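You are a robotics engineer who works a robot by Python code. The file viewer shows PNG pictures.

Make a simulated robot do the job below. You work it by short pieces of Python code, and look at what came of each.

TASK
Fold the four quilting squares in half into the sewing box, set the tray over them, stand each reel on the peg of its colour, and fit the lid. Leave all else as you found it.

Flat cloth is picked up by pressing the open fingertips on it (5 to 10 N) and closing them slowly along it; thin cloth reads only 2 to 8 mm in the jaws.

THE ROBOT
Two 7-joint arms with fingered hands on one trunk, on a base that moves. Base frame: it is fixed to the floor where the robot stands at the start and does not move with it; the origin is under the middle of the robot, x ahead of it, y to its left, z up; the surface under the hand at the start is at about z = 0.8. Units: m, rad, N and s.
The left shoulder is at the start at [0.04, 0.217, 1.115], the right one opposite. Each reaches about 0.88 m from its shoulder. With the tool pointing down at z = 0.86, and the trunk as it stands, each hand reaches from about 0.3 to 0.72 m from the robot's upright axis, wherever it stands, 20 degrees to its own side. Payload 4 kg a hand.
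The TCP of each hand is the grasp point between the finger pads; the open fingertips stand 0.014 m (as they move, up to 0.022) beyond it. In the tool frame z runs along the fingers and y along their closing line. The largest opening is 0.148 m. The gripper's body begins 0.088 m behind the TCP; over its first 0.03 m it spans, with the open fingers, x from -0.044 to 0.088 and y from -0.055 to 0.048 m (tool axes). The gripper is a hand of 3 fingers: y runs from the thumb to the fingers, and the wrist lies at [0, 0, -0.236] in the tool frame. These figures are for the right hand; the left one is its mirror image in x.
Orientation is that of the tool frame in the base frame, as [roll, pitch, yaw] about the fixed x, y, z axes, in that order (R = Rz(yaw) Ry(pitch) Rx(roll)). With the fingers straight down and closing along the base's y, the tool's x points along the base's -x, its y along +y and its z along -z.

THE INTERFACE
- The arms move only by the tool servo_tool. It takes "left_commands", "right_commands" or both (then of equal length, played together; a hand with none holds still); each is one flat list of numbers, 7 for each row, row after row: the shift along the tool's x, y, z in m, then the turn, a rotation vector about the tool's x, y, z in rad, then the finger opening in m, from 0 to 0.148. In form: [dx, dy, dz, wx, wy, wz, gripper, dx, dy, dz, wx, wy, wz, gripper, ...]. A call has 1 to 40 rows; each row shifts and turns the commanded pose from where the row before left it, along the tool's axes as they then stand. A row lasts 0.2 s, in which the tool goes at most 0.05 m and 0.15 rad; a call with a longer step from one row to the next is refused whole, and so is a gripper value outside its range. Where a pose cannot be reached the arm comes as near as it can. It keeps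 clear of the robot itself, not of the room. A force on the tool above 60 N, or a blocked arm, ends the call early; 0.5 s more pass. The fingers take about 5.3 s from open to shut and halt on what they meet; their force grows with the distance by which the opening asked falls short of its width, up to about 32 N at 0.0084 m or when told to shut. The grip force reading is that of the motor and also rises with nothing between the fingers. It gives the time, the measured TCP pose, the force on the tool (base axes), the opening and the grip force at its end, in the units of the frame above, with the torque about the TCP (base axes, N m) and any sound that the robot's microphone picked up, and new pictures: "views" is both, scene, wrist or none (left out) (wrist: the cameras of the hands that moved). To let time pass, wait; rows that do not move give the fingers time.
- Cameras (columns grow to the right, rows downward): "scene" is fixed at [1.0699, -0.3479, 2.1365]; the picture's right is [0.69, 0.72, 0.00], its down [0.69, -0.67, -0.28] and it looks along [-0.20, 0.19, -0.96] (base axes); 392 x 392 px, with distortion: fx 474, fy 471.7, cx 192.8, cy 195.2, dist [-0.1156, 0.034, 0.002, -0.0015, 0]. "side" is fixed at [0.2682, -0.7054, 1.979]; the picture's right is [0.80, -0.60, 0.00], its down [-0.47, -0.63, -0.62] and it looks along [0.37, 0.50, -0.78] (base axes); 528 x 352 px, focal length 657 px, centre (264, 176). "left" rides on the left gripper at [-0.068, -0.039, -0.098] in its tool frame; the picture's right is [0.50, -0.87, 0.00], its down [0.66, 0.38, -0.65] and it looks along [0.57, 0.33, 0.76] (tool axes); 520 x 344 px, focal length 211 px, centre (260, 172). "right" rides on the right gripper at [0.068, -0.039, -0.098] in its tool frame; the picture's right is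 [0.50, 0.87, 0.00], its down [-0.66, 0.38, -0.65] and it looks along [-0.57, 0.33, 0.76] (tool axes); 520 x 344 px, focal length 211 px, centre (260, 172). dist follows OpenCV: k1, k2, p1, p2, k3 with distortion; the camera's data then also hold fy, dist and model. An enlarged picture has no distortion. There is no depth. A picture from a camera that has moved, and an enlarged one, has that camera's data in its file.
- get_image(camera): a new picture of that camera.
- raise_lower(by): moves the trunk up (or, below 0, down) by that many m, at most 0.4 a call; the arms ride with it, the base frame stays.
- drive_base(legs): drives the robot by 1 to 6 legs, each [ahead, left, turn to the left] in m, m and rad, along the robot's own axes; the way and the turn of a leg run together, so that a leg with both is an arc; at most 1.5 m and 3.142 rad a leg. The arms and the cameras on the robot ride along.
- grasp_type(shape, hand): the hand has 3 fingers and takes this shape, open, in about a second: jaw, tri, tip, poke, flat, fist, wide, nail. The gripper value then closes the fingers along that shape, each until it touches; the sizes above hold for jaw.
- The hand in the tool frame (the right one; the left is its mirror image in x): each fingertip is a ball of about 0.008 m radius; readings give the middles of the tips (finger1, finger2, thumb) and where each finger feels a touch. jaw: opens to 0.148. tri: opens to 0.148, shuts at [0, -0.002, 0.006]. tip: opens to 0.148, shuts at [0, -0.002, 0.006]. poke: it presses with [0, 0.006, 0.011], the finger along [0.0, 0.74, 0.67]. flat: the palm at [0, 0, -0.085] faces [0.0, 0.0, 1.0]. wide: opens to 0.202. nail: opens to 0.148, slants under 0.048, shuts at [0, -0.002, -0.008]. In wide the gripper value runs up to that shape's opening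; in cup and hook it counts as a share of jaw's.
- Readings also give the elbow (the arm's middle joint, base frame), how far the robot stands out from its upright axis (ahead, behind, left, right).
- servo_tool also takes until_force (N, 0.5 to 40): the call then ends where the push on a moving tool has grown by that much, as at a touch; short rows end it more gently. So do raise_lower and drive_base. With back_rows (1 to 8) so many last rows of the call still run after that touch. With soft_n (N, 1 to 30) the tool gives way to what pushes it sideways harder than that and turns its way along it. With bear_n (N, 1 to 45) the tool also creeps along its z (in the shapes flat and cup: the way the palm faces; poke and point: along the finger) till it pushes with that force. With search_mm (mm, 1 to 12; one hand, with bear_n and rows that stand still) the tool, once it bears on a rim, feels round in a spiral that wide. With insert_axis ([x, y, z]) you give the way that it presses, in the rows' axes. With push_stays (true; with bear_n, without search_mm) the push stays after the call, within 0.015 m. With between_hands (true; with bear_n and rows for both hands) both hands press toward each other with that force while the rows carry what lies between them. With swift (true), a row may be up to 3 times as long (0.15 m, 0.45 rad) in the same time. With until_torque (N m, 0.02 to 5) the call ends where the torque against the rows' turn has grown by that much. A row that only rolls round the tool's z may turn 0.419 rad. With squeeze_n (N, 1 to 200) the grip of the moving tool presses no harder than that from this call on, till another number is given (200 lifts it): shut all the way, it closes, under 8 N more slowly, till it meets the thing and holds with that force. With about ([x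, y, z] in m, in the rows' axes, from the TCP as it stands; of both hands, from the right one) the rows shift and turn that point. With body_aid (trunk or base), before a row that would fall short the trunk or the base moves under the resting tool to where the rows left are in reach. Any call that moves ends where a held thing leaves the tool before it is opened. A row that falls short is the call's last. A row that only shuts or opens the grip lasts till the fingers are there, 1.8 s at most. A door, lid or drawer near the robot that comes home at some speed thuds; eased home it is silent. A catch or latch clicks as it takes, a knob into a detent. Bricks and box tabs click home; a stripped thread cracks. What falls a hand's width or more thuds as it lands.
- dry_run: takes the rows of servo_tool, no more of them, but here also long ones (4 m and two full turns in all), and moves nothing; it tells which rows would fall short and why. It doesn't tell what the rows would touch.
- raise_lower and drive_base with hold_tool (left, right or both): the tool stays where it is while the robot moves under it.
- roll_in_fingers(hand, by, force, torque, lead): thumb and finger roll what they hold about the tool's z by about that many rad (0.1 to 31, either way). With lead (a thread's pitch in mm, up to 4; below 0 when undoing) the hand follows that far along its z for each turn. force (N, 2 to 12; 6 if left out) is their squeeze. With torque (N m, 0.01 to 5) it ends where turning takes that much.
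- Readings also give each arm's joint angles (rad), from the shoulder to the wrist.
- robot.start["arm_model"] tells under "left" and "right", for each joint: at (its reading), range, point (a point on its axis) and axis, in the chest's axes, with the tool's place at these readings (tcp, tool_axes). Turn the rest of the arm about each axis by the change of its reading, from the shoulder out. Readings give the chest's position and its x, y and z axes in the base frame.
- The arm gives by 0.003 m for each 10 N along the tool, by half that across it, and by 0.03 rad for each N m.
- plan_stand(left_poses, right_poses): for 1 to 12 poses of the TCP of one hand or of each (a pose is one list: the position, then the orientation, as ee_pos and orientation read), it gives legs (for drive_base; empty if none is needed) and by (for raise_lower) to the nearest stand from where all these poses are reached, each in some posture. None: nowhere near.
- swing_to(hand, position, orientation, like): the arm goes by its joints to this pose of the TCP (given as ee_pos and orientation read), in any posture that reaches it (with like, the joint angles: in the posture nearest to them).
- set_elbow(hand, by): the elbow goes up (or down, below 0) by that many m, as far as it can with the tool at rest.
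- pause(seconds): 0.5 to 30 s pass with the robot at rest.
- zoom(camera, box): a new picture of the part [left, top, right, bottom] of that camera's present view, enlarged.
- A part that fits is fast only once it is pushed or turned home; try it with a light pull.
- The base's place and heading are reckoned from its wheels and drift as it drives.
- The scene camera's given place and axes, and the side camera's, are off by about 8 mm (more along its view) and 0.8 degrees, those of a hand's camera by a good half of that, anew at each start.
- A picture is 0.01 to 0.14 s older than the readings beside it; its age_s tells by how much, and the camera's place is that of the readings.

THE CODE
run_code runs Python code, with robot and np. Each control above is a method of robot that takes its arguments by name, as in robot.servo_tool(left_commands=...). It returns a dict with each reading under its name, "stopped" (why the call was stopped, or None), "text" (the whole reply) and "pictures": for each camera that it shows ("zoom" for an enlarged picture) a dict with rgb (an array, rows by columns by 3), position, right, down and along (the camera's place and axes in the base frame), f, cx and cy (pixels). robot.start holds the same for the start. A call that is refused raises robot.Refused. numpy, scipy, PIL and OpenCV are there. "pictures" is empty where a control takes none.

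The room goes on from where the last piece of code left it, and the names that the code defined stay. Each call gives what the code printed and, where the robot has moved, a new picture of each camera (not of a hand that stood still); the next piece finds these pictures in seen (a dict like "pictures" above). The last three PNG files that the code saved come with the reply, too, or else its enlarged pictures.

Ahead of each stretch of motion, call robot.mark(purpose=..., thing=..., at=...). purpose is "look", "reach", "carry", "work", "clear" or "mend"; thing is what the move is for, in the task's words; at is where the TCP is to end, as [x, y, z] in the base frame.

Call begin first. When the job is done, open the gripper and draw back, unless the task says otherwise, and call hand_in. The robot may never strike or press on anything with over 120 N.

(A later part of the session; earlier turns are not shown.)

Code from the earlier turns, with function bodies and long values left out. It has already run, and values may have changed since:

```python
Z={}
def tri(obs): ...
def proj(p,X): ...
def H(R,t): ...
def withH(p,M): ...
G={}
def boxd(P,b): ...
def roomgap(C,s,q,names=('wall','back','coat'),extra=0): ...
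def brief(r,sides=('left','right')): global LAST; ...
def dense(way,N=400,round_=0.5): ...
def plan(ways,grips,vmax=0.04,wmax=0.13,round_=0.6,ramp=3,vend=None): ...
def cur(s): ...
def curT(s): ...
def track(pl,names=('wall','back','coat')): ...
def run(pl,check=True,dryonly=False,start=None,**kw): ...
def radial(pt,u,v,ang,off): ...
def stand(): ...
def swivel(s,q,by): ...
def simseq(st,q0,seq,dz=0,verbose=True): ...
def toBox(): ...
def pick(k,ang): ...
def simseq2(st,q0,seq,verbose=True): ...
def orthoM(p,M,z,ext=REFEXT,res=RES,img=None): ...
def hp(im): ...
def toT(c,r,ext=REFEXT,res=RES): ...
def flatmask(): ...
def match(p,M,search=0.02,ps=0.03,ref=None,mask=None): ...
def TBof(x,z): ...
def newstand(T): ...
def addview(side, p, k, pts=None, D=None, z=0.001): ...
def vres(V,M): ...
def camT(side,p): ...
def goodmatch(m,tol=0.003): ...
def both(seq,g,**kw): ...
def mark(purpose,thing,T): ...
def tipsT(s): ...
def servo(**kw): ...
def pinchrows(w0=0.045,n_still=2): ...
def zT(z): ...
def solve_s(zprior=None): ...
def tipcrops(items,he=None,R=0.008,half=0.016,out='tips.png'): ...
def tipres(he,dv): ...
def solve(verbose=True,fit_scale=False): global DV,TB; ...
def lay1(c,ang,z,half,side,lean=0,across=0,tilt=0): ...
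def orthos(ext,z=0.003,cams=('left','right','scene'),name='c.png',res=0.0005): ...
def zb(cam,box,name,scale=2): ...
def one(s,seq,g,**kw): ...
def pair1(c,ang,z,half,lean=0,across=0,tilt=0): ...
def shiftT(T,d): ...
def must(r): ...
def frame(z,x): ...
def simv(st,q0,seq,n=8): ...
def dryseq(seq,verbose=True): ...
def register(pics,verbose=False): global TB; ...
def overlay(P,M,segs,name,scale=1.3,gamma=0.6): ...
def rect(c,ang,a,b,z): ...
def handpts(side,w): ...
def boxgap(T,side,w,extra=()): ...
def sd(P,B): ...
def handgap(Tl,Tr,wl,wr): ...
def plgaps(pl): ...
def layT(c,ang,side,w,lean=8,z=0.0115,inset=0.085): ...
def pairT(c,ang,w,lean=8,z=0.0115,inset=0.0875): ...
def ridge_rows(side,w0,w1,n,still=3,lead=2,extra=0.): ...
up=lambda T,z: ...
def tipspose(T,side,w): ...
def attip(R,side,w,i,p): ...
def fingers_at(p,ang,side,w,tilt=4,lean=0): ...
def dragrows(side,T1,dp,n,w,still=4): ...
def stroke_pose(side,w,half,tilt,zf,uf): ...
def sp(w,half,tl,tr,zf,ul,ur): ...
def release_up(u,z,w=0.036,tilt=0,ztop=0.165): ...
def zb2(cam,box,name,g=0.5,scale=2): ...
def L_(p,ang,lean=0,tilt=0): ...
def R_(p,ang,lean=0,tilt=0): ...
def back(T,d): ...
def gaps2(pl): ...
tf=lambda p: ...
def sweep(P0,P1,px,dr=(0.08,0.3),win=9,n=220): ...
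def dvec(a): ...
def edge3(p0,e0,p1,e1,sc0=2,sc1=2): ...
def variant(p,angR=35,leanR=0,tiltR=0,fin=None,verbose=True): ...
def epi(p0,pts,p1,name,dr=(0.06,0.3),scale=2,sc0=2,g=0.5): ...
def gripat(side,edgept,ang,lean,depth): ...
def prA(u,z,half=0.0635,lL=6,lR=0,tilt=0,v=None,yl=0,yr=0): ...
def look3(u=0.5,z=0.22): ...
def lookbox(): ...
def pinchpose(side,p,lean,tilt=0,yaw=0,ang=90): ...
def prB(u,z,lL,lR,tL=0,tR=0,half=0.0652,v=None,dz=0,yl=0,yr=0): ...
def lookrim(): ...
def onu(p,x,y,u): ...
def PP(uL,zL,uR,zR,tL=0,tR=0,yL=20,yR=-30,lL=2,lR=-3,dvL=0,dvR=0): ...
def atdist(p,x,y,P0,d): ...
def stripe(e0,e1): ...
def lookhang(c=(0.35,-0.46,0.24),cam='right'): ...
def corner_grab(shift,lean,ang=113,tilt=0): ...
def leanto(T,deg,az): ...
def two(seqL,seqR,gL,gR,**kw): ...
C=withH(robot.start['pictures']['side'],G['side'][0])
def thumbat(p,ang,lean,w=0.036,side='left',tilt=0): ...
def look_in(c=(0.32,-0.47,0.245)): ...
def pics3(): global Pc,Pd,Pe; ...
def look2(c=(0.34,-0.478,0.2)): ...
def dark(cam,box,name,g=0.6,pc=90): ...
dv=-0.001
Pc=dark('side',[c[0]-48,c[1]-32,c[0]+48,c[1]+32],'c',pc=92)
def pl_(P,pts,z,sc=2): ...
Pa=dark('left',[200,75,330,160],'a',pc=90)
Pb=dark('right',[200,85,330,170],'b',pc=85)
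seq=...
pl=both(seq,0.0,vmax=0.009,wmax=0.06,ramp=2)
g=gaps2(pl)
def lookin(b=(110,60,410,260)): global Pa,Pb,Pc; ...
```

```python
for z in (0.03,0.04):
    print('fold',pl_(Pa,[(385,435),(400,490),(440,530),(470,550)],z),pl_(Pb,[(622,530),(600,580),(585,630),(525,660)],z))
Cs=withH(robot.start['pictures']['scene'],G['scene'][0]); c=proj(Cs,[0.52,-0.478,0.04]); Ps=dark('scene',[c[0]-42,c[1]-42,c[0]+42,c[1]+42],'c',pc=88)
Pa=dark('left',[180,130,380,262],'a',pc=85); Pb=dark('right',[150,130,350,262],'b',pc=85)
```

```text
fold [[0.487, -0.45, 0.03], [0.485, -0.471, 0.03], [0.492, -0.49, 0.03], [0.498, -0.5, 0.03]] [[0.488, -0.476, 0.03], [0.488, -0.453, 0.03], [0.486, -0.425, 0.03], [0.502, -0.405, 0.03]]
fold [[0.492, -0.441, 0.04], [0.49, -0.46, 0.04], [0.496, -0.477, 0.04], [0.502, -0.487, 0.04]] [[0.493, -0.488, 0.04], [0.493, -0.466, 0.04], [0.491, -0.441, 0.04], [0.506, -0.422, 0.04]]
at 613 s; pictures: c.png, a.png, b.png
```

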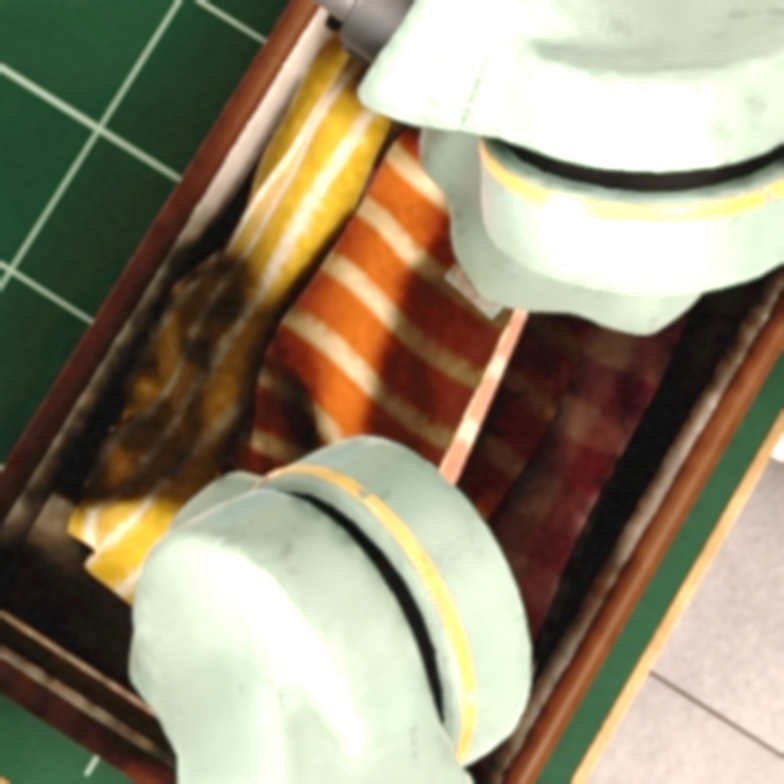

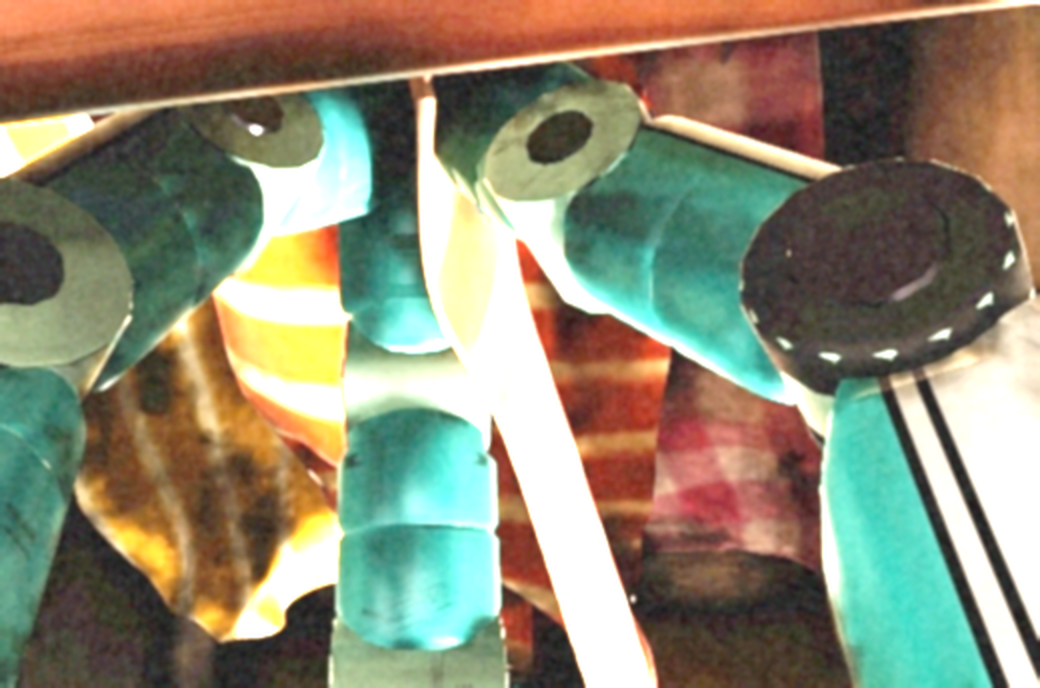

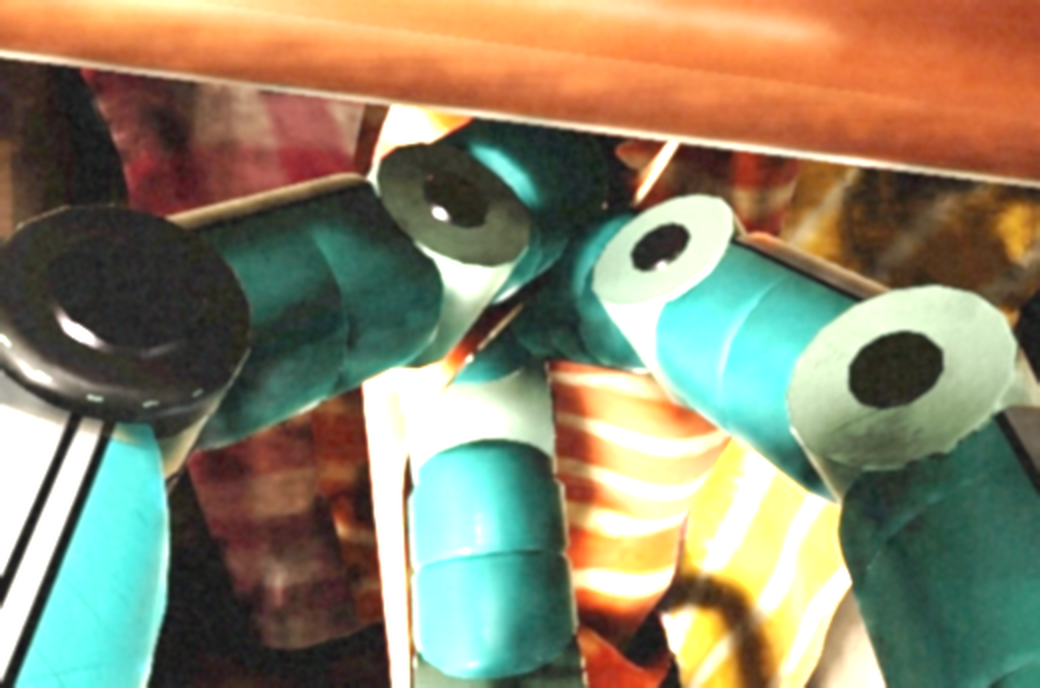

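```python
for t in (4,8,12):
  for y in (20,26):
    P=PP(0.552,0.042,0.552,0.042,t,t,y,-y,-1,-1.5,dv,dv)
    print(t,y,[boxgap(P[0],'left',w) for w in (0,0.032)],[boxgap(P[1],'right',w) for w in (0,0.032)])
seq=[PP(0.546,0.052,0.546,0.05,4,4,23,-23,-1,-1.5,dv,dv),PP(0.552,0.042,0.552,0.04,9,9,26,-26,-1,-1.5,dv,dv)]
pl=both(seq,0.0,vmax=0.008,wmax=0.06,ramp=2); g=gaps2(pl)
```

```text
4 20 [(0.0031, '+u'), (-0.0034, '+u')] [(0.0031, '+u'), (-0.0034, '+u')]
4 26 [(0.0048, '+u'), (-0.0014, '+u')] [(0.0048, '+u'), (-0.0014, '+u')]
8 20 [(0.007, '+u'), (0.0005, '+u')] [(0.0061, 'l-'), (-0.0003, 'l-')]
8 26 [(0.0086, '+u'), (0.0025, '+u')] [(0.0084, 'l-'), (0.0025, '+u')]
12 20 [(0.0076, 'l+'), (0.0009, 'l+')] [(0.006, 'l-'), (-0.0009, 'l-')]
12 26 [(0.0097, 'l+'), (0.004, 'l+')] [(0.0082, 'l-'), (0.0022, 'l-')]
arm gap -0.02 hand gap 0.0381 box {'left': (0.0086, '+v'), 'right': (0.0075, '-v')} room {'left': {'coat': 0.145, 'back': 0.056, 'wall': 0.345}, 'right': {'coat': 0.101, 'back': 0.123, 'wall': 0.508}} rows 5
at 613 s; pictures: none, as the robot has not moved
```

```python
seq=[PP(0.546,0.053,0.546,0.052,5,5,23,-23,-1,-1.5,dv,0),PP(0.552,0.043,0.552,0.043,11,11,26,-26,-1,-1.5,dv,0.0005)]
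pl=both(seq,0.0,vmax=0.008,wmax=0.06,ramp=2)
for s in pl: pl[s]=(pl[s][0]+[pl[s][0][-1]]*6,pl[s][1]+[0.013,0.019,0.024,0.029,0.031,0.031])
g=gaps2(pl); assert g[2]>0.002
r=run(pl)
lookin()
```

```text
arm gap -0.022 hand gap 0.0253 box {'left': (0.0044, 'l+'), 'right': (0.0041, 'l-')} room {'left': {'coat': 0.145, 'back': 0.056, 'wall': 0.345}, 'right': {'coat': 0.101, 'back': 0.123, 'wall': 0.506}} rows 12
12 rows
t 619.4 stopped: None | robot [0.8848, -0.801, 1.099]
  left pos [ 1.0672 -0.2138  0.848 ] F [-0.2, 0.4, 0.6] T [-0.1, 0.0, 0.01] w 0.0305 gf 0.1 q [1.414, 0.429, -1.4, 1.403, -2.318, 1.754, 0.049] elb [0.752, -0.305, 1.066]
  right pos [ 1.1079 -0.3576  0.8478] F [0.9, 1.1, 0.3] T [-0.21, 0.15, -0.01] w 0.031 gf 0.0 q [1.815, 0.059, -2.018, 1.599, 2.129, -1.534, 0.068] elb [1.253, -0.541, 1.19]
  >> left joints allow a turn about the tool's z of: [3.142, -3.316]
  >> right joints allow a turn about the tool's z of: [3.316, -3.665]
  >> stops so far: 1
at 619 s; pictures: scene, right, left, side, c.png, a.png, b.png
```

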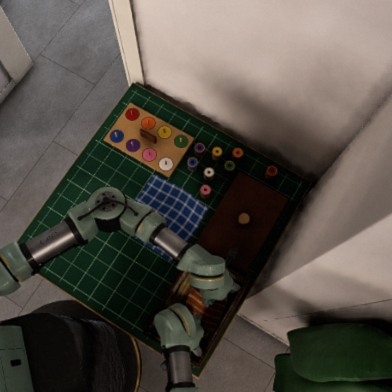

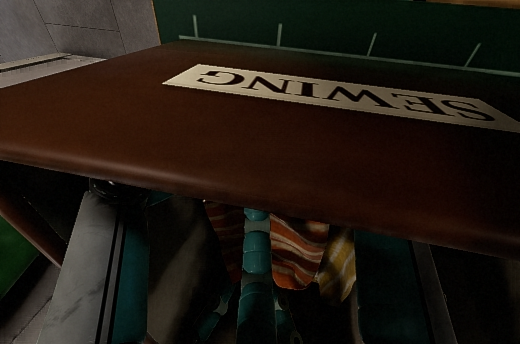

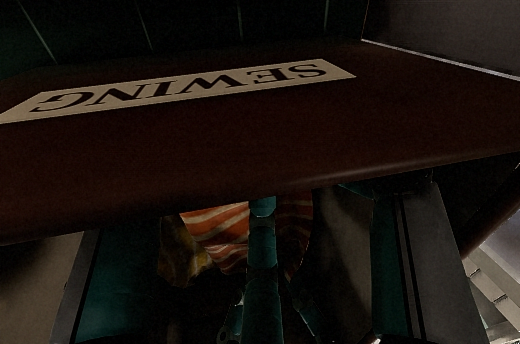

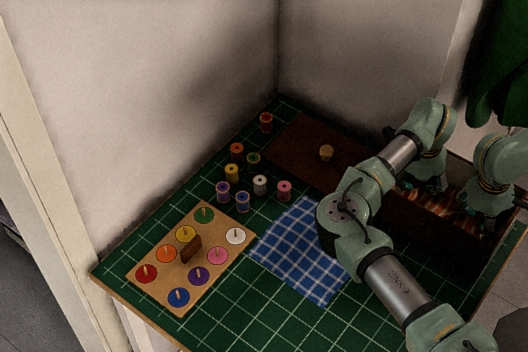

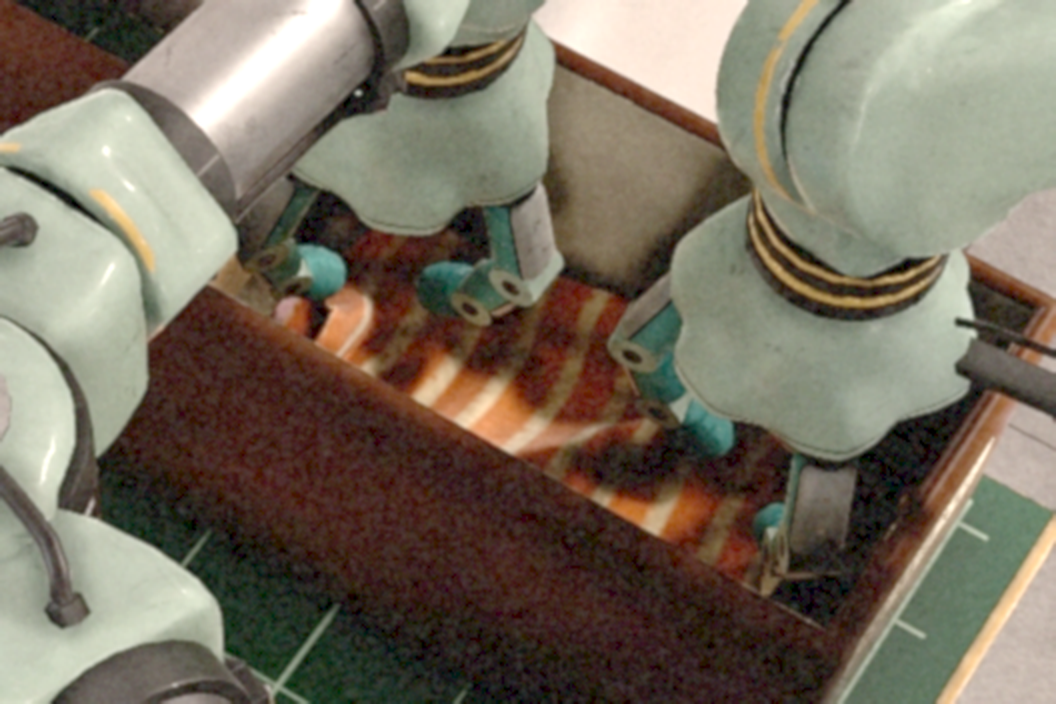

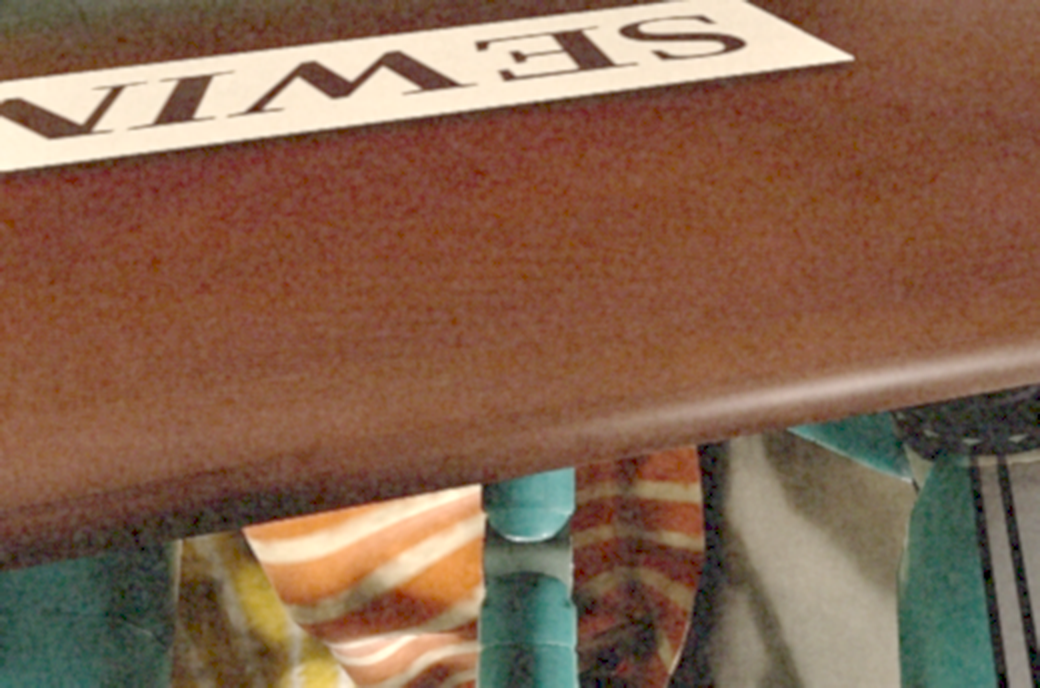

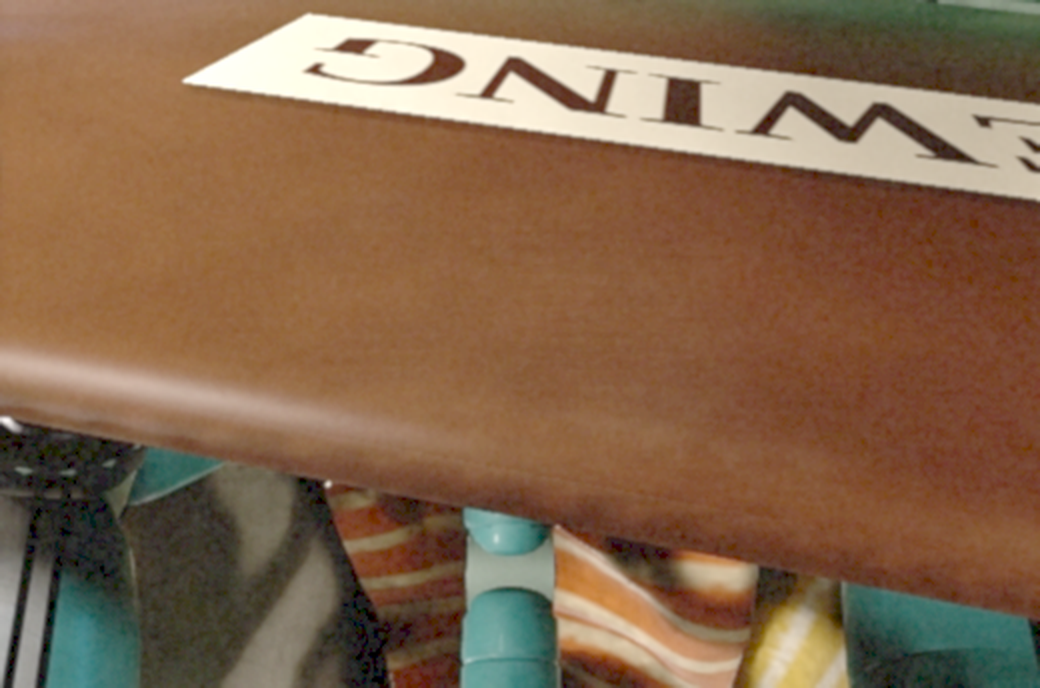

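```python
seq=[PP(0.552,0.075,0.552,0.075,10,10,26,-26,-1,-1.5,dv,0.0005),PP(0.545,0.13,0.545,0.13,7,7,24,-24,0,-1,dv,0),PP(0.52,0.20,0.52,0.20,3,3,20,-20,2,2,0.01,-0.01)]
pl=both(seq,0.031,vmax=[0.008,0.012,0.02,0.025],wmax=0.08,ramp=2)
g=gaps2(pl); assert g[2]>0.002
mark('clear','orange quilting square',seq[-1][0])
r=run(pl)
lookin((120,0,400,190))
```

```text
arm gap -0.021 hand gap 0.0255 box {'left': (0.0051, 'l+'), 'right': (0.0048, 'l-')} room {'left': {'coat': 0.17, 'back': 0.066, 'wall': 0.33}, 'right': {'coat': 0.117, 'back': 0.135, 'wall': 0.507}} rows 12
12 rows
t 622.4 stopped: None | robot [0.8848, -0.801, 1.099]
  left pos [ 1.0338 -0.2118  1.0058] F [0.5, 1.0, -1.0] T [-0.17, 0.09, -0.01] w 0.0307 gf 0.0 q [1.785, 0.403, -1.527, 1.23, -2.112, 2.094, -0.339] elb [0.76, -0.31, 1.19]
  right pos [ 1.0807 -0.376   1.0053] F [0.3, -0.5, -1.2] T [0.09, 0.05, 0.01] w 0.0311 gf 0.0 q [2.058, 0.161, -1.817, 1.642, 2.478, -1.67, -0.077] elb [1.269, -0.586, 1.279]
  >> left joints allow a turn about the tool's z of: [2.618, -3.665]
  >> right joints allow a turn about the tool's z of: [3.665, -3.665]
  >> stops so far: 1
at 622 s; pictures: scene, right, left, side, c.png, a.png, b.png
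```

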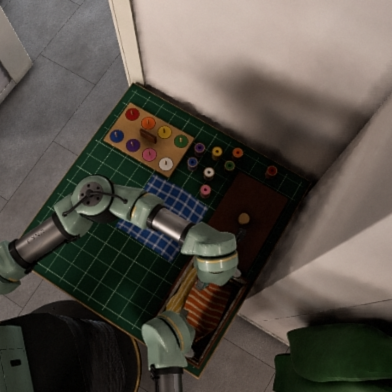

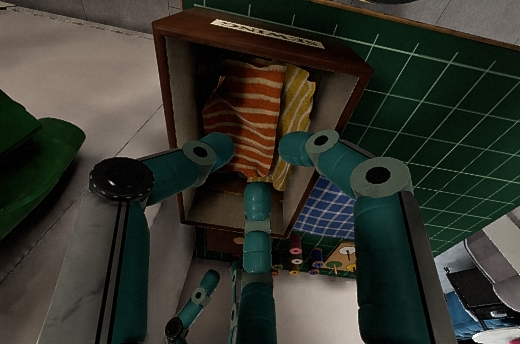

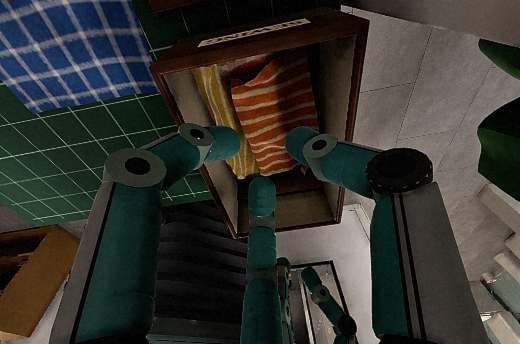

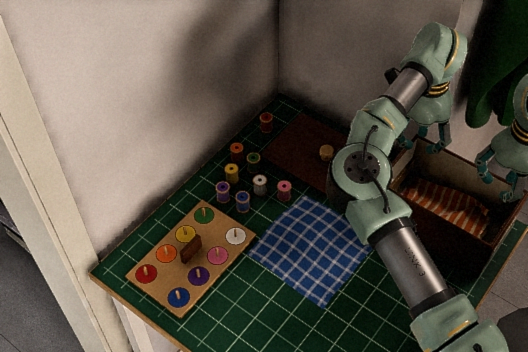

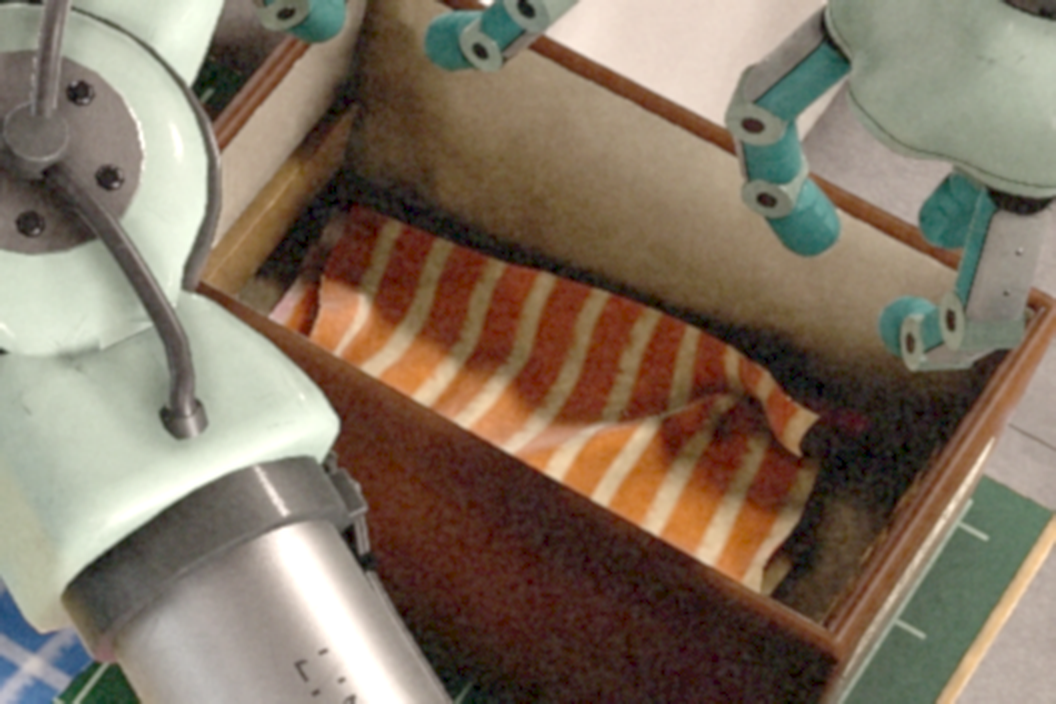

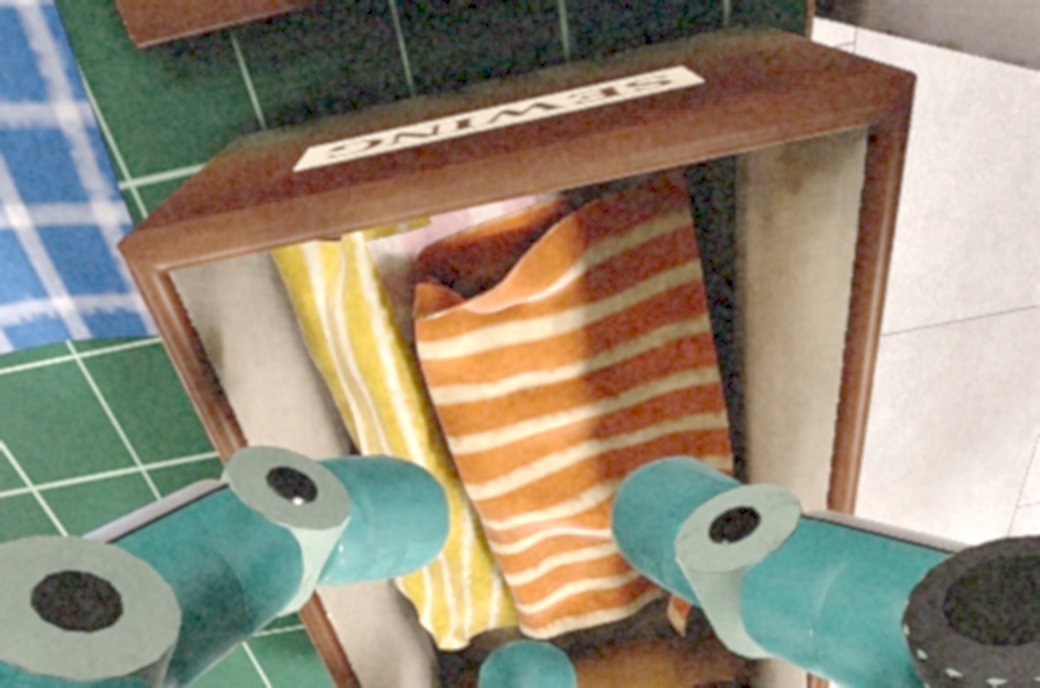

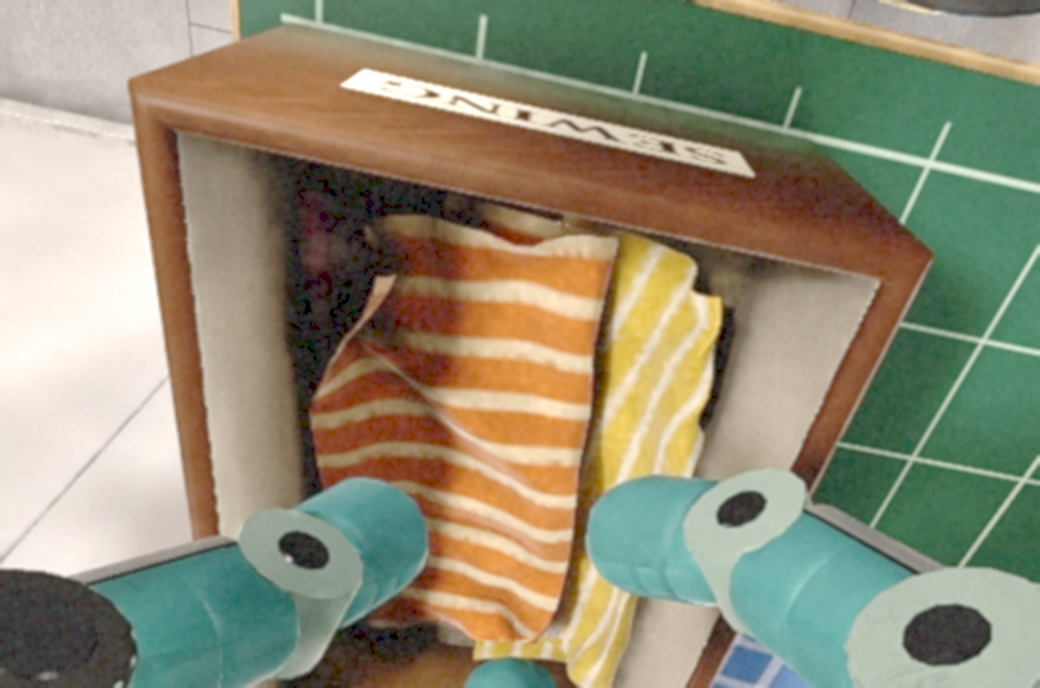

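```python
print('K2',tri([(Pa,683/2,178/2),(Pc,357/2,208/2)]))
print('K3',tri([(Pb,396/2,277/2),(Pc,800/2,457/2),(Pa,684/2,633/2)]),tri([(Pb,378/2,278/2),(Pc,818/2,417/2)]))
E=edge3(Pc,[(400,222),(450,240),(500,262),(550,275),(610,292),(660,312)],Pa,[(683,178),(697,260),(715,340),(728,420),(733,480),(730,560)])
print('fold',pl_(Pa,[(418,285),(425,380),(455,480),(490,560),(520,630)],0.03),pl_(Pb,[(617,238),(595,350),(578,500),(560,610)],0.03))
print('lower',pl_(Pa,[(560,195),(425,245)],0.022),pl_(Pb,[(485,205),(560,222)],0.02))
Pb2=dark('right',[185,40,320,130],'b',pc=92); Pa2=dark('left',[215,35,330,110],'a',pc=92)
```

```text
K2 (array([ 0.5799, -0.3817,  0.0208]), [0.0012, 0.0012])
K3 (array([ 0.5651, -0.5575,  0.0446]), [0.0028, 0.0062, 0.0061]) (array([ 0.5692, -0.5566,  0.0534]), [0.0003, 0.0003])
[400. 222.] [691. 222.] [ 0.5828 -0.3964  0.0207] 0.0
[450. 240.] [701. 277.] [ 0.5859 -0.4147  0.0211] 0.0002
[500. 262.] [711. 323.] [ 0.5901 -0.4331  0.0184] 0.0002
[550. 275.] [720. 373.] [ 0.5924 -0.4509  0.0228] 0.0001
[610. 292.] [729. 430.] [ 0.5943 -0.4723  0.0281] 0.0
[660. 312.] [732. 472.] [ 0.5953 -0.4907  0.0302] 0.0
fold [[0.49, -0.396, 0.03], [0.484, -0.429, 0.03], [0.485, -0.471, 0.03], [0.49, -0.514, 0.03], [0.496, -0.558, 0.03]] [[0.498, -0.575, 0.03], [0.496, -0.538, 0.03], [0.488, -0.476, 0.03], [0.482, -0.416, 0.03]]
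lower [[0.541, -0.38, 0.022], [0.494, -0.386, 0.022]] [[0.542, -0.574, 0.02], [0.517, -0.574, 0.02]]
at 622 s; pictures: b.png, a.png
```

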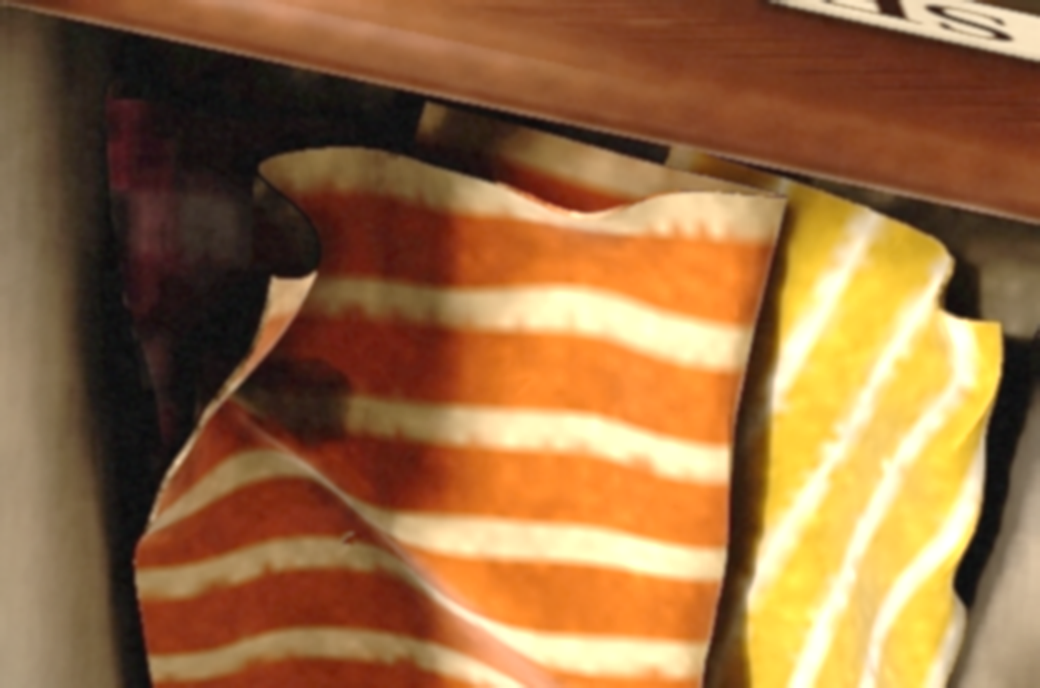

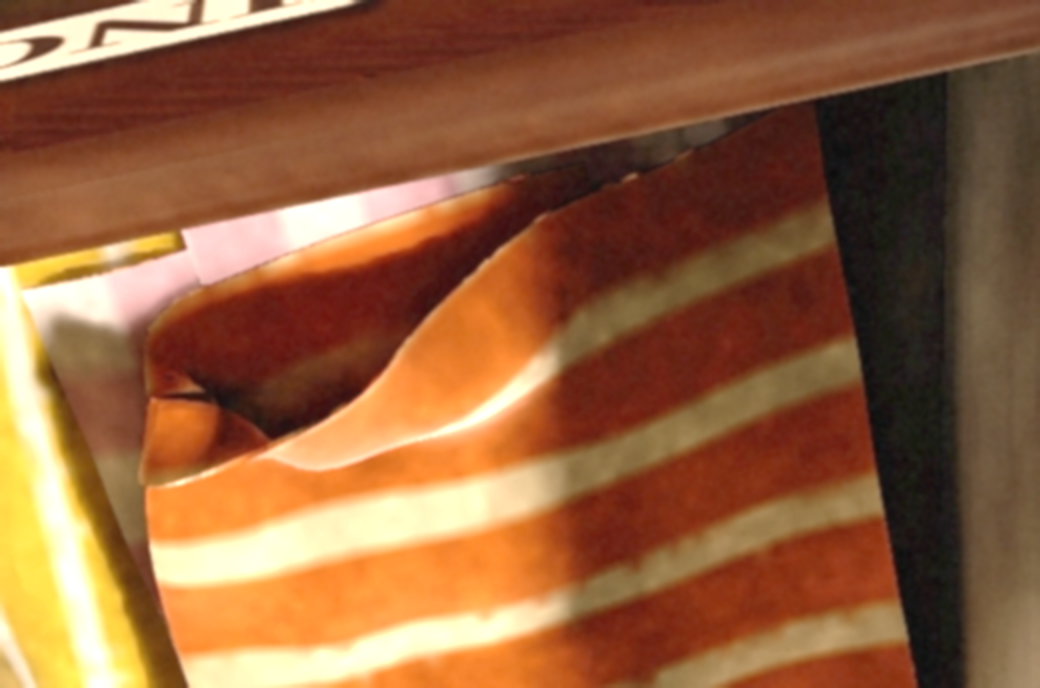

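```python
lookin((120,0,400,190))
E=edge3(Pb,[(617,238),(608,290),(596,350),(586,410),(578,500),(570,560),(560,610)],Pa,[(418,285),(417,330),(425,380),(440,430),(455,480),(475,525),(495,570),(520,630)])
print('top edge'); E=edge3(Pc,[(700,328),(730,347),(765,368),(790,395),(818,417)],Pb,[(378,278),(362,310),(340,345),(322,375),(311,405),(315,450),(322,490)])
print('right side edge'); E=edge3(Pc,[(800,457),(815,465),(808,495),(795,525),(770,555),(760,590)],Pb,[(396,277),(385,255),(368,232),(390,217),(430,217),(480,230),(530,243),(570,237),(617,238)])
print('left side edge'); E=edge3(Pc,[(357,208),(335,250),(320,280),(322,300),(312,335)],Pa,[(683,178),(620,195),(575,215),(530,250),(500,285),(465,302),(418,318)])
```

```text
[617. 238.] [520. 630.] [ 0.4954 -0.5711  0.015 ] 0.001
[608. 290.] [520. 630.] [ 0.4963 -0.5585  0.0289] 0.0004
[596. 350.] [519. 628.] [ 0.4973 -0.5436  0.0434] 0.0
[586. 410.] [510. 605.] [ 0.4963 -0.5247  0.0492] 0.0
[578. 500.] [417. 309.] [ 0.477  -0.4287 -0.0443] 0.0
[570. 560.] [423. 365.] [ 0.4813 -0.4309  0.0109] 0.0
[560. 610.] [424. 376.] [ 0.4845 -0.4234  0.0385] 0.0006
top edge
[700. 328.] [316. 390.] [ 0.5926 -0.5059  0.0361] 0.0
[730. 347.] [327. 366.] [ 0.5875 -0.5184  0.0412] 0.0
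[765. 368.] [344. 339.] [ 0.5803 -0.533   0.0491] 0.0001
[790. 395.] [363. 307.] [ 0.5741 -0.545   0.0502] 0.0001
[818. 417.] [378. 278.] [ 0.5692 -0.5566  0.0534] 0.0003
right side edge
[800. 457.] [374. 241.] [ 0.5771 -0.5559  0.0195] 0.0
[815. 465.] [378. 225.] [ 0.5757 -0.5616  0.0213] 0.0001
[808. 495.] [410. 217.] [ 0.566  -0.5649  0.0173] 0.0
[795. 525.] [465. 226.] [ 0.5469 -0.5675  0.024 ] 0.0
[770. 555.] [505. 236.] [ 0.5337 -0.5658  0.02  ] 0.0
[760. 590.] [560. 238.] [ 0.5157 -0.5699  0.0243] 0.0
left side edge
[357. 208.] [670. 182.] [ 0.5757 -0.382   0.0247] 0.0
[335. 250.] [611. 199.] [ 0.557  -0.3844  0.0213] 0.0
[320. 280.] [552. 232.] [ 0.5366 -0.3887  0.0285] 0.0
[322. 300.] [549. 235.] [ 0.5355 -0.3917  0.0202] 0.0
[312. 335.] [471. 299.] [ 0.5067 -0.4009  0.0381] 0.0
at 622 s; pictures: c.png, a.png, b.png
```

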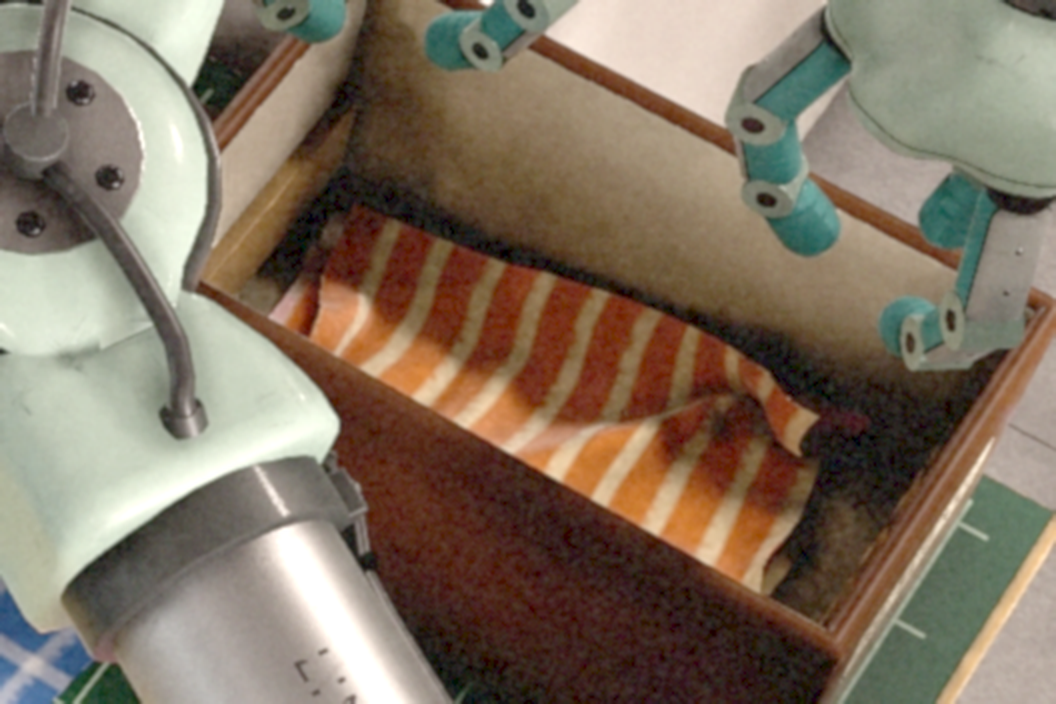

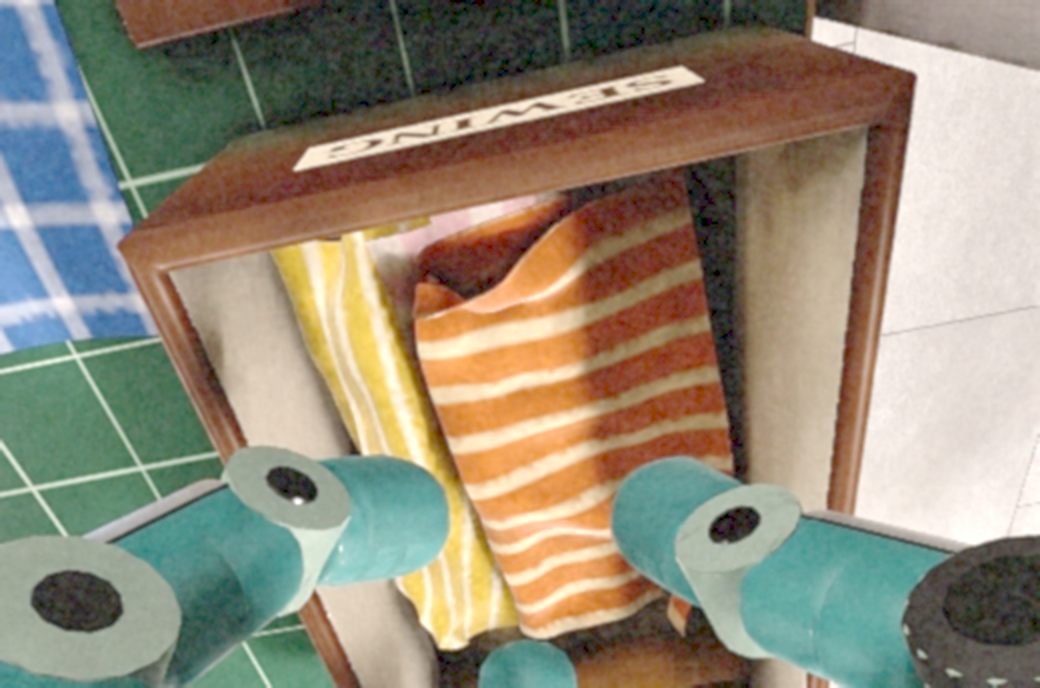

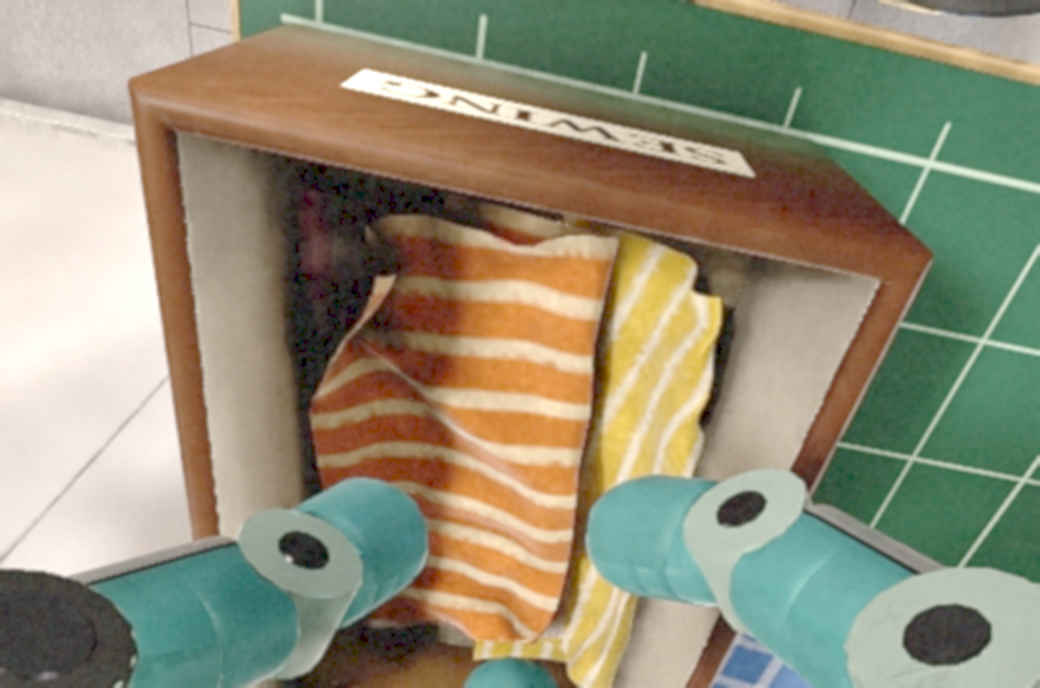

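```python
g3=np.array([0.5745,-0.544,0.040]); nrm=dvec(25)
def tips_local(w):
    f=w/0.148; return np.array([[0.007+0.064*f,0.004+0.037*f,0.006],[-0.007-0.064*f,0.004+0.037*f,0.006],[0,-0.008-0.074*f,0.006]])
res=[]
for yaw in range(-50,40,10):
  for tilt in (10,16,22,28):
    for lean in (0,-6,-12,-18):
        T=pinchpose('right',g3,lean,tilt,yaw); w=0.026
        tp=tips_local(w)@T[:3,:3].T+T[:3,3]; dn_=(tp-g3)@nrm
        res.append((boxgap(T,'right',w),yaw,tilt,lean,np.round(dn_,3),np.round(tp[:,2],3)))
for yaw in range(-50,40,10):
    rr=sorted([x for x in res if x[1]==yaw],key=lambda x:-x[0][0])[:2]
    for x in rr: print(x)
```

```text
((0.0047, '+u'), -50, 22, -18, array([-0.019,  0.016,  0.003]), array([0.031, 0.035, 0.048]))
((0.004, '-v'), -50, 28, -18, array([-0.018,  0.016,  0.002]), array([0.029, 0.036, 0.049]))
((0.0036, '+u'), -40, 28, -18, array([-0.02 ,  0.014,  0.005]), array([0.031, 0.034, 0.049]))
((0.0006, '+u'), -40, 22, -18, array([-0.021,  0.013,  0.006]), array([0.033, 0.034, 0.048]))
((0.0001, '+u'), -30, 28, -18, array([-0.021,  0.011,  0.008]), array([0.032, 0.032, 0.049]))
((-0.0004, '+u'), -30, 28, -12, array([-0.02 ,  0.01 ,  0.009]), array([0.032, 0.034, 0.049]))
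((-0.0027, '+u'), -20, 28, -18, array([-0.021,  0.007,  0.011]), array([0.034, 0.031, 0.049]))
((-0.003, '+u'), -20, 28, -12, array([-0.021,  0.007,  0.011]), array([0.033, 0.033, 0.049]))
((-0.0047, '+u'), -10, 28, -18, array([-0.021,  0.004,  0.013]), array([0.036, 0.029, 0.049]))
((-0.0048, '+u'), -10, 28, -12, array([-0.02 ,  0.003,  0.014]), array([0.035, 0.031, 0.049]))
((-0.0056, '+u'), 0, 28, 0, array([-0.017, -0.002,  0.016]), array([0.033, 0.033, 0.048]))
((-0.0057, '+u'), 0, 28, -6, array([-0.018, -0.001,  0.016]), array([0.035, 0.032, 0.048]))
((-0.0052, '+u'), 10, 28, 0, array([-0.015, -0.005,  0.017]), array([0.035, 0.032, 0.048]))
((-0.0055, '+u'), 10, 28, -6, array([-0.016, -0.005,  0.017]), array([0.037, 0.03 , 0.048]))
((-0.0045, '+u'), 20, 28, -6, array([-0.014, -0.008,  0.018]), array([0.039, 0.029, 0.047]))
((-0.0046, '-v'), 20, 28, 0, array([-0.013, -0.009,  0.017]), array([0.037, 0.031, 0.047]))
((-0.0027, '+u'), 30, 28, -6, array([-0.011, -0.011,  0.018]), array([0.04 , 0.029, 0.046]))
((-0.0036, '+u'), 30, 28, -12, array([-0.012, -0.011,  0.018]), array([0.042, 0.028, 0.045]))
at 622 s; pictures: none, as the robot has not moved
```

```python
top=np.array([[0.5692,-0.5566,0.0534],[0.5741,-0.545,0.0502],[0.5803,-0.533,0.049],[0.5875,-0.5184,0.0412],[0.5926,-0.506,0.036]])
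mid=np.array([[0.567,-0.556,0.040],[0.573,-0.544,0.038],[0.579,-0.532,0.036],[0.584,-0.518,0.034],[0.586,-0.506,0.033]])
bot=np.array([[0.577,-0.556,0.020],[0.579,-0.544,0.023],[0.578,-0.532,0.026],[0.576,-0.518,0.030],[0.576,-0.506,0.030]])
from scipy.ndimage import zoom as zm
flap=np.stack([zm(np.stack([top,mid,bot])[...,k],(6,5),order=1) for k in range(3)],-1).reshape(-1,3)
res=[]
for w in (0.02,0.026):
 for yaw in range(-70,50,10):
  for tilt in (22,28,33):
    for lean in (0,-8,-16,-24):
      for off in (-0.005,-0.002,0.001):
        for dvv in (0,-0.004):
          gg=np.array([0.573,-0.543+dvv,0.039])+off*nrm
          T=pinchpose('right',gg,lean,tilt,yaw); tp=tips_local(w)@T[:3,:3].T+T[:3,3]
          # clearance of the tips on their way down along the tool axis / vertical
          cl=min(np.linalg.norm(flap-(t+[0,0,h]),axis=1).min() for t in tp for h in (0,0.005,0.01,0.015))
          dn_=(tp-gg+off*nrm)@nrm
          if cl>0.0085 and dn_.max()>0.008 and tp[:,2].min()>0.029: res.append((boxgap(T,'right',w),w,yaw,tilt,lean,off,dvv,round(cl,4),np.round(dn_,3),np.round(tp[:,2],3)))
res.sort(key=lambda x:-x[0][0])
for x in res[:22]: print(x)
```

```text
((0.0037, '+u'), 0.026, -10, 33, -8, -0.005, 0, np.float64(0.0109), array([-0.024, -0.002,  0.008]), array([0.032, 0.031, 0.049]))
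((0.0026, '+u'), 0.02, -10, 33, -16, -0.002, 0, np.float64(0.0091), array([-0.019,  0.002,  0.009]), array([0.034, 0.03 , 0.047]))
((0.0026, '+u'), 0.02, -10, 33, -16, -0.002, -0.004, np.float64(0.0103), array([-0.019,  0.002,  0.009]), array([0.034, 0.03 , 0.047]))
((0.0026, '+u'), 0.026, -20, 33, -8, -0.002, 0, np.float64(0.0087), array([-0.022,  0.005,  0.009]), array([0.03 , 0.033, 0.049]))
((0.0026, '+u'), 0.026, -20, 33, -8, -0.002, -0.004, np.float64(0.0097), array([-0.022,  0.005,  0.009]), array([0.03 , 0.033, 0.049]))
((0.0024, '+u'), 0.02, -10, 33, -8, -0.002, -0.004, np.float64(0.0096), array([-0.018,  0.001,  0.009]), array([0.032, 0.032, 0.047]))
((0.002, 'l-'), 0.026, 0, 33, -8, -0.005, 0, np.float64(0.0098), array([-0.023, -0.005,  0.01 ]), array([0.033, 0.029, 0.049]))
((0.0017, '+u'), 0.02, 0, 28, -16, -0.005, -0.004, np.float64(0.01), array([-0.022, -0.005,  0.008]), array([0.037, 0.029, 0.046]))
((0.0014, 'l-'), 0.026, -10, 33, -8, -0.005, -0.004, np.float64(0.0126), array([-0.024, -0.002,  0.008]), array([0.032, 0.031, 0.049]))
((0.0011, '+u'), 0.026, -10, 28, -8, -0.005, 0, np.float64(0.0117), array([-0.025, -0.002,  0.009]), array([0.033, 0.031, 0.047]))
((0.0011, '+u'), 0.026, -10, 28, -8, -0.005, -0.004, np.float64(0.0133), array([-0.025, -0.002,  0.009]), array([0.033, 0.031, 0.047]))
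((0.001, '+u'), 0.026, -10, 33, -8, -0.002, 0, np.float64(0.0103), array([-0.021,  0.001,  0.011]), array([0.032, 0.031, 0.049]))
((0.001, '+u'), 0.026, -10, 33, -8, -0.002, -0.004, np.float64(0.0121), array([-0.021,  0.001,  0.011]), array([0.032, 0.031, 0.049]))
((0.0009, '+u'), 0.02, -20, 28, 0, -0.002, 0, np.float64(0.0094), array([-0.019,  0.002,  0.008]), array([0.031, 0.036, 0.045]))
((0.0009, '+u'), 0.02, -20, 28, 0, -0.002, -0.004, np.float64(0.0097), array([-0.019,  0.002,  0.008]), array([0.031, 0.036, 0.045]))
((0.0009, 'l-'), 0.02, 0, 33, -8, -0.002, -0.004, np.float64(0.0096), array([-0.018, -0.002,  0.011]), array([0.034, 0.03 , 0.047]))
((0.0007, '+u'), 0.026, -10, 33, 0, -0.002, 0, np.float64(0.0092), array([-0.02 ,  0.   ,  0.011]), array([0.03 , 0.033, 0.048]))
((0.0006, 'l-'), 0.026, -10, 28, 0, -0.005, 0, np.float64(0.0118), array([-0.024, -0.003,  0.009]), array([0.031, 0.034, 0.047]))
((0.0003, 'l-'), 0.02, 0, 28, -8, -0.005, -0.004, np.float64(0.0099), array([-0.021, -0.006,  0.008]), array([0.035, 0.031, 0.046]))
((0.0003, '+u'), 0.026, 0, 28, -8, -0.005, 0, np.float64(0.0107), array([-0.023, -0.006,  0.011]), array([0.034, 0.03 , 0.047]))
((0.0002, '+u'), 0.026, 0, 33, -8, -0.002, 0, np.float64(0.0097), array([-0.02 , -0.002,  0.013]), array([0.033, 0.029, 0.049]))
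((0.0001, '+u'), 0.02, -10, 28, -16, -0.002, 0, np.float64(0.0093), array([-0.02 ,  0.001,  0.009]), array([0.035, 0.03 , 0.046]))
at 622 s; pictures: none, as the robot has not moved
```

```python
gg=np.array([0.573,-0.544,0.038])-0.0045*nrm
Q=pinchpose('right',gg,-9,33,-10); print(boxgap(Q,'right',0.026),np.round(tips_local(0.026)@Q[:3,:3].T+Q[:3,3],4))
Qp=H(Q[:3,:3],Q[:3,3]+[-0.004,0.001,0.035])
VL=back(L_((0.315,-0.455,0.17),135,50),0.16)
sR=[pinchpose('right',(0.54,-0.55,0.17),-3,18,-15),H(Q[:3,:3],Q[:3,3]+[-0.012,0.002,0.075]),Qp]
sL=[L_((0.42,-0.365,0.23),112,12),L_((0.30,-0.36,0.255),125,32),VL]
pl=two(sL,sR,[0.031,0.033,0.036,0.04],[0.031,0.028,0.026,0.026],vmax=0.03,wmax=0.12); gaps2(pl); run(pl,dryonly=True); print(track(pl))
```

```text
(0.0033, '+u') [[ 0.5551 -0.5617  0.0308]
 [ 0.5635 -0.5262  0.0296]
 [ 0.5849 -0.5493  0.0478]]
arm gap 0.034 hand gap 0.0566 box {'left': (0.0744, '+v'), 'right': (0.0073, '+u')} room {'left': {'coat': 0.183, 'back': 0.08, 'wall': 0.215}, 'right': {'coat': 0.136, 'back': 0.157, 'wall': 0.467}} rows 13
DRY 13 rows: every row is in reach
{'left': (array([ 1.56,  1.32, -1.18,  1.52, -1.44,  2.09, -0.32]), array([-0.092, -0.417,  0.324]), {'wall': 0.215, 'back': 0.08, 'coat': 0.183}), 'right': (array([ 1.88, -0.2 , -2.15,  1.42,  2.27, -1.84, -0.02]), array([ 0.559, -0.718,  0.405]), {'wall': 0.467, 'back': 0.157, 'coat': 0.136})}
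at 622 s; pictures: scene, side
```

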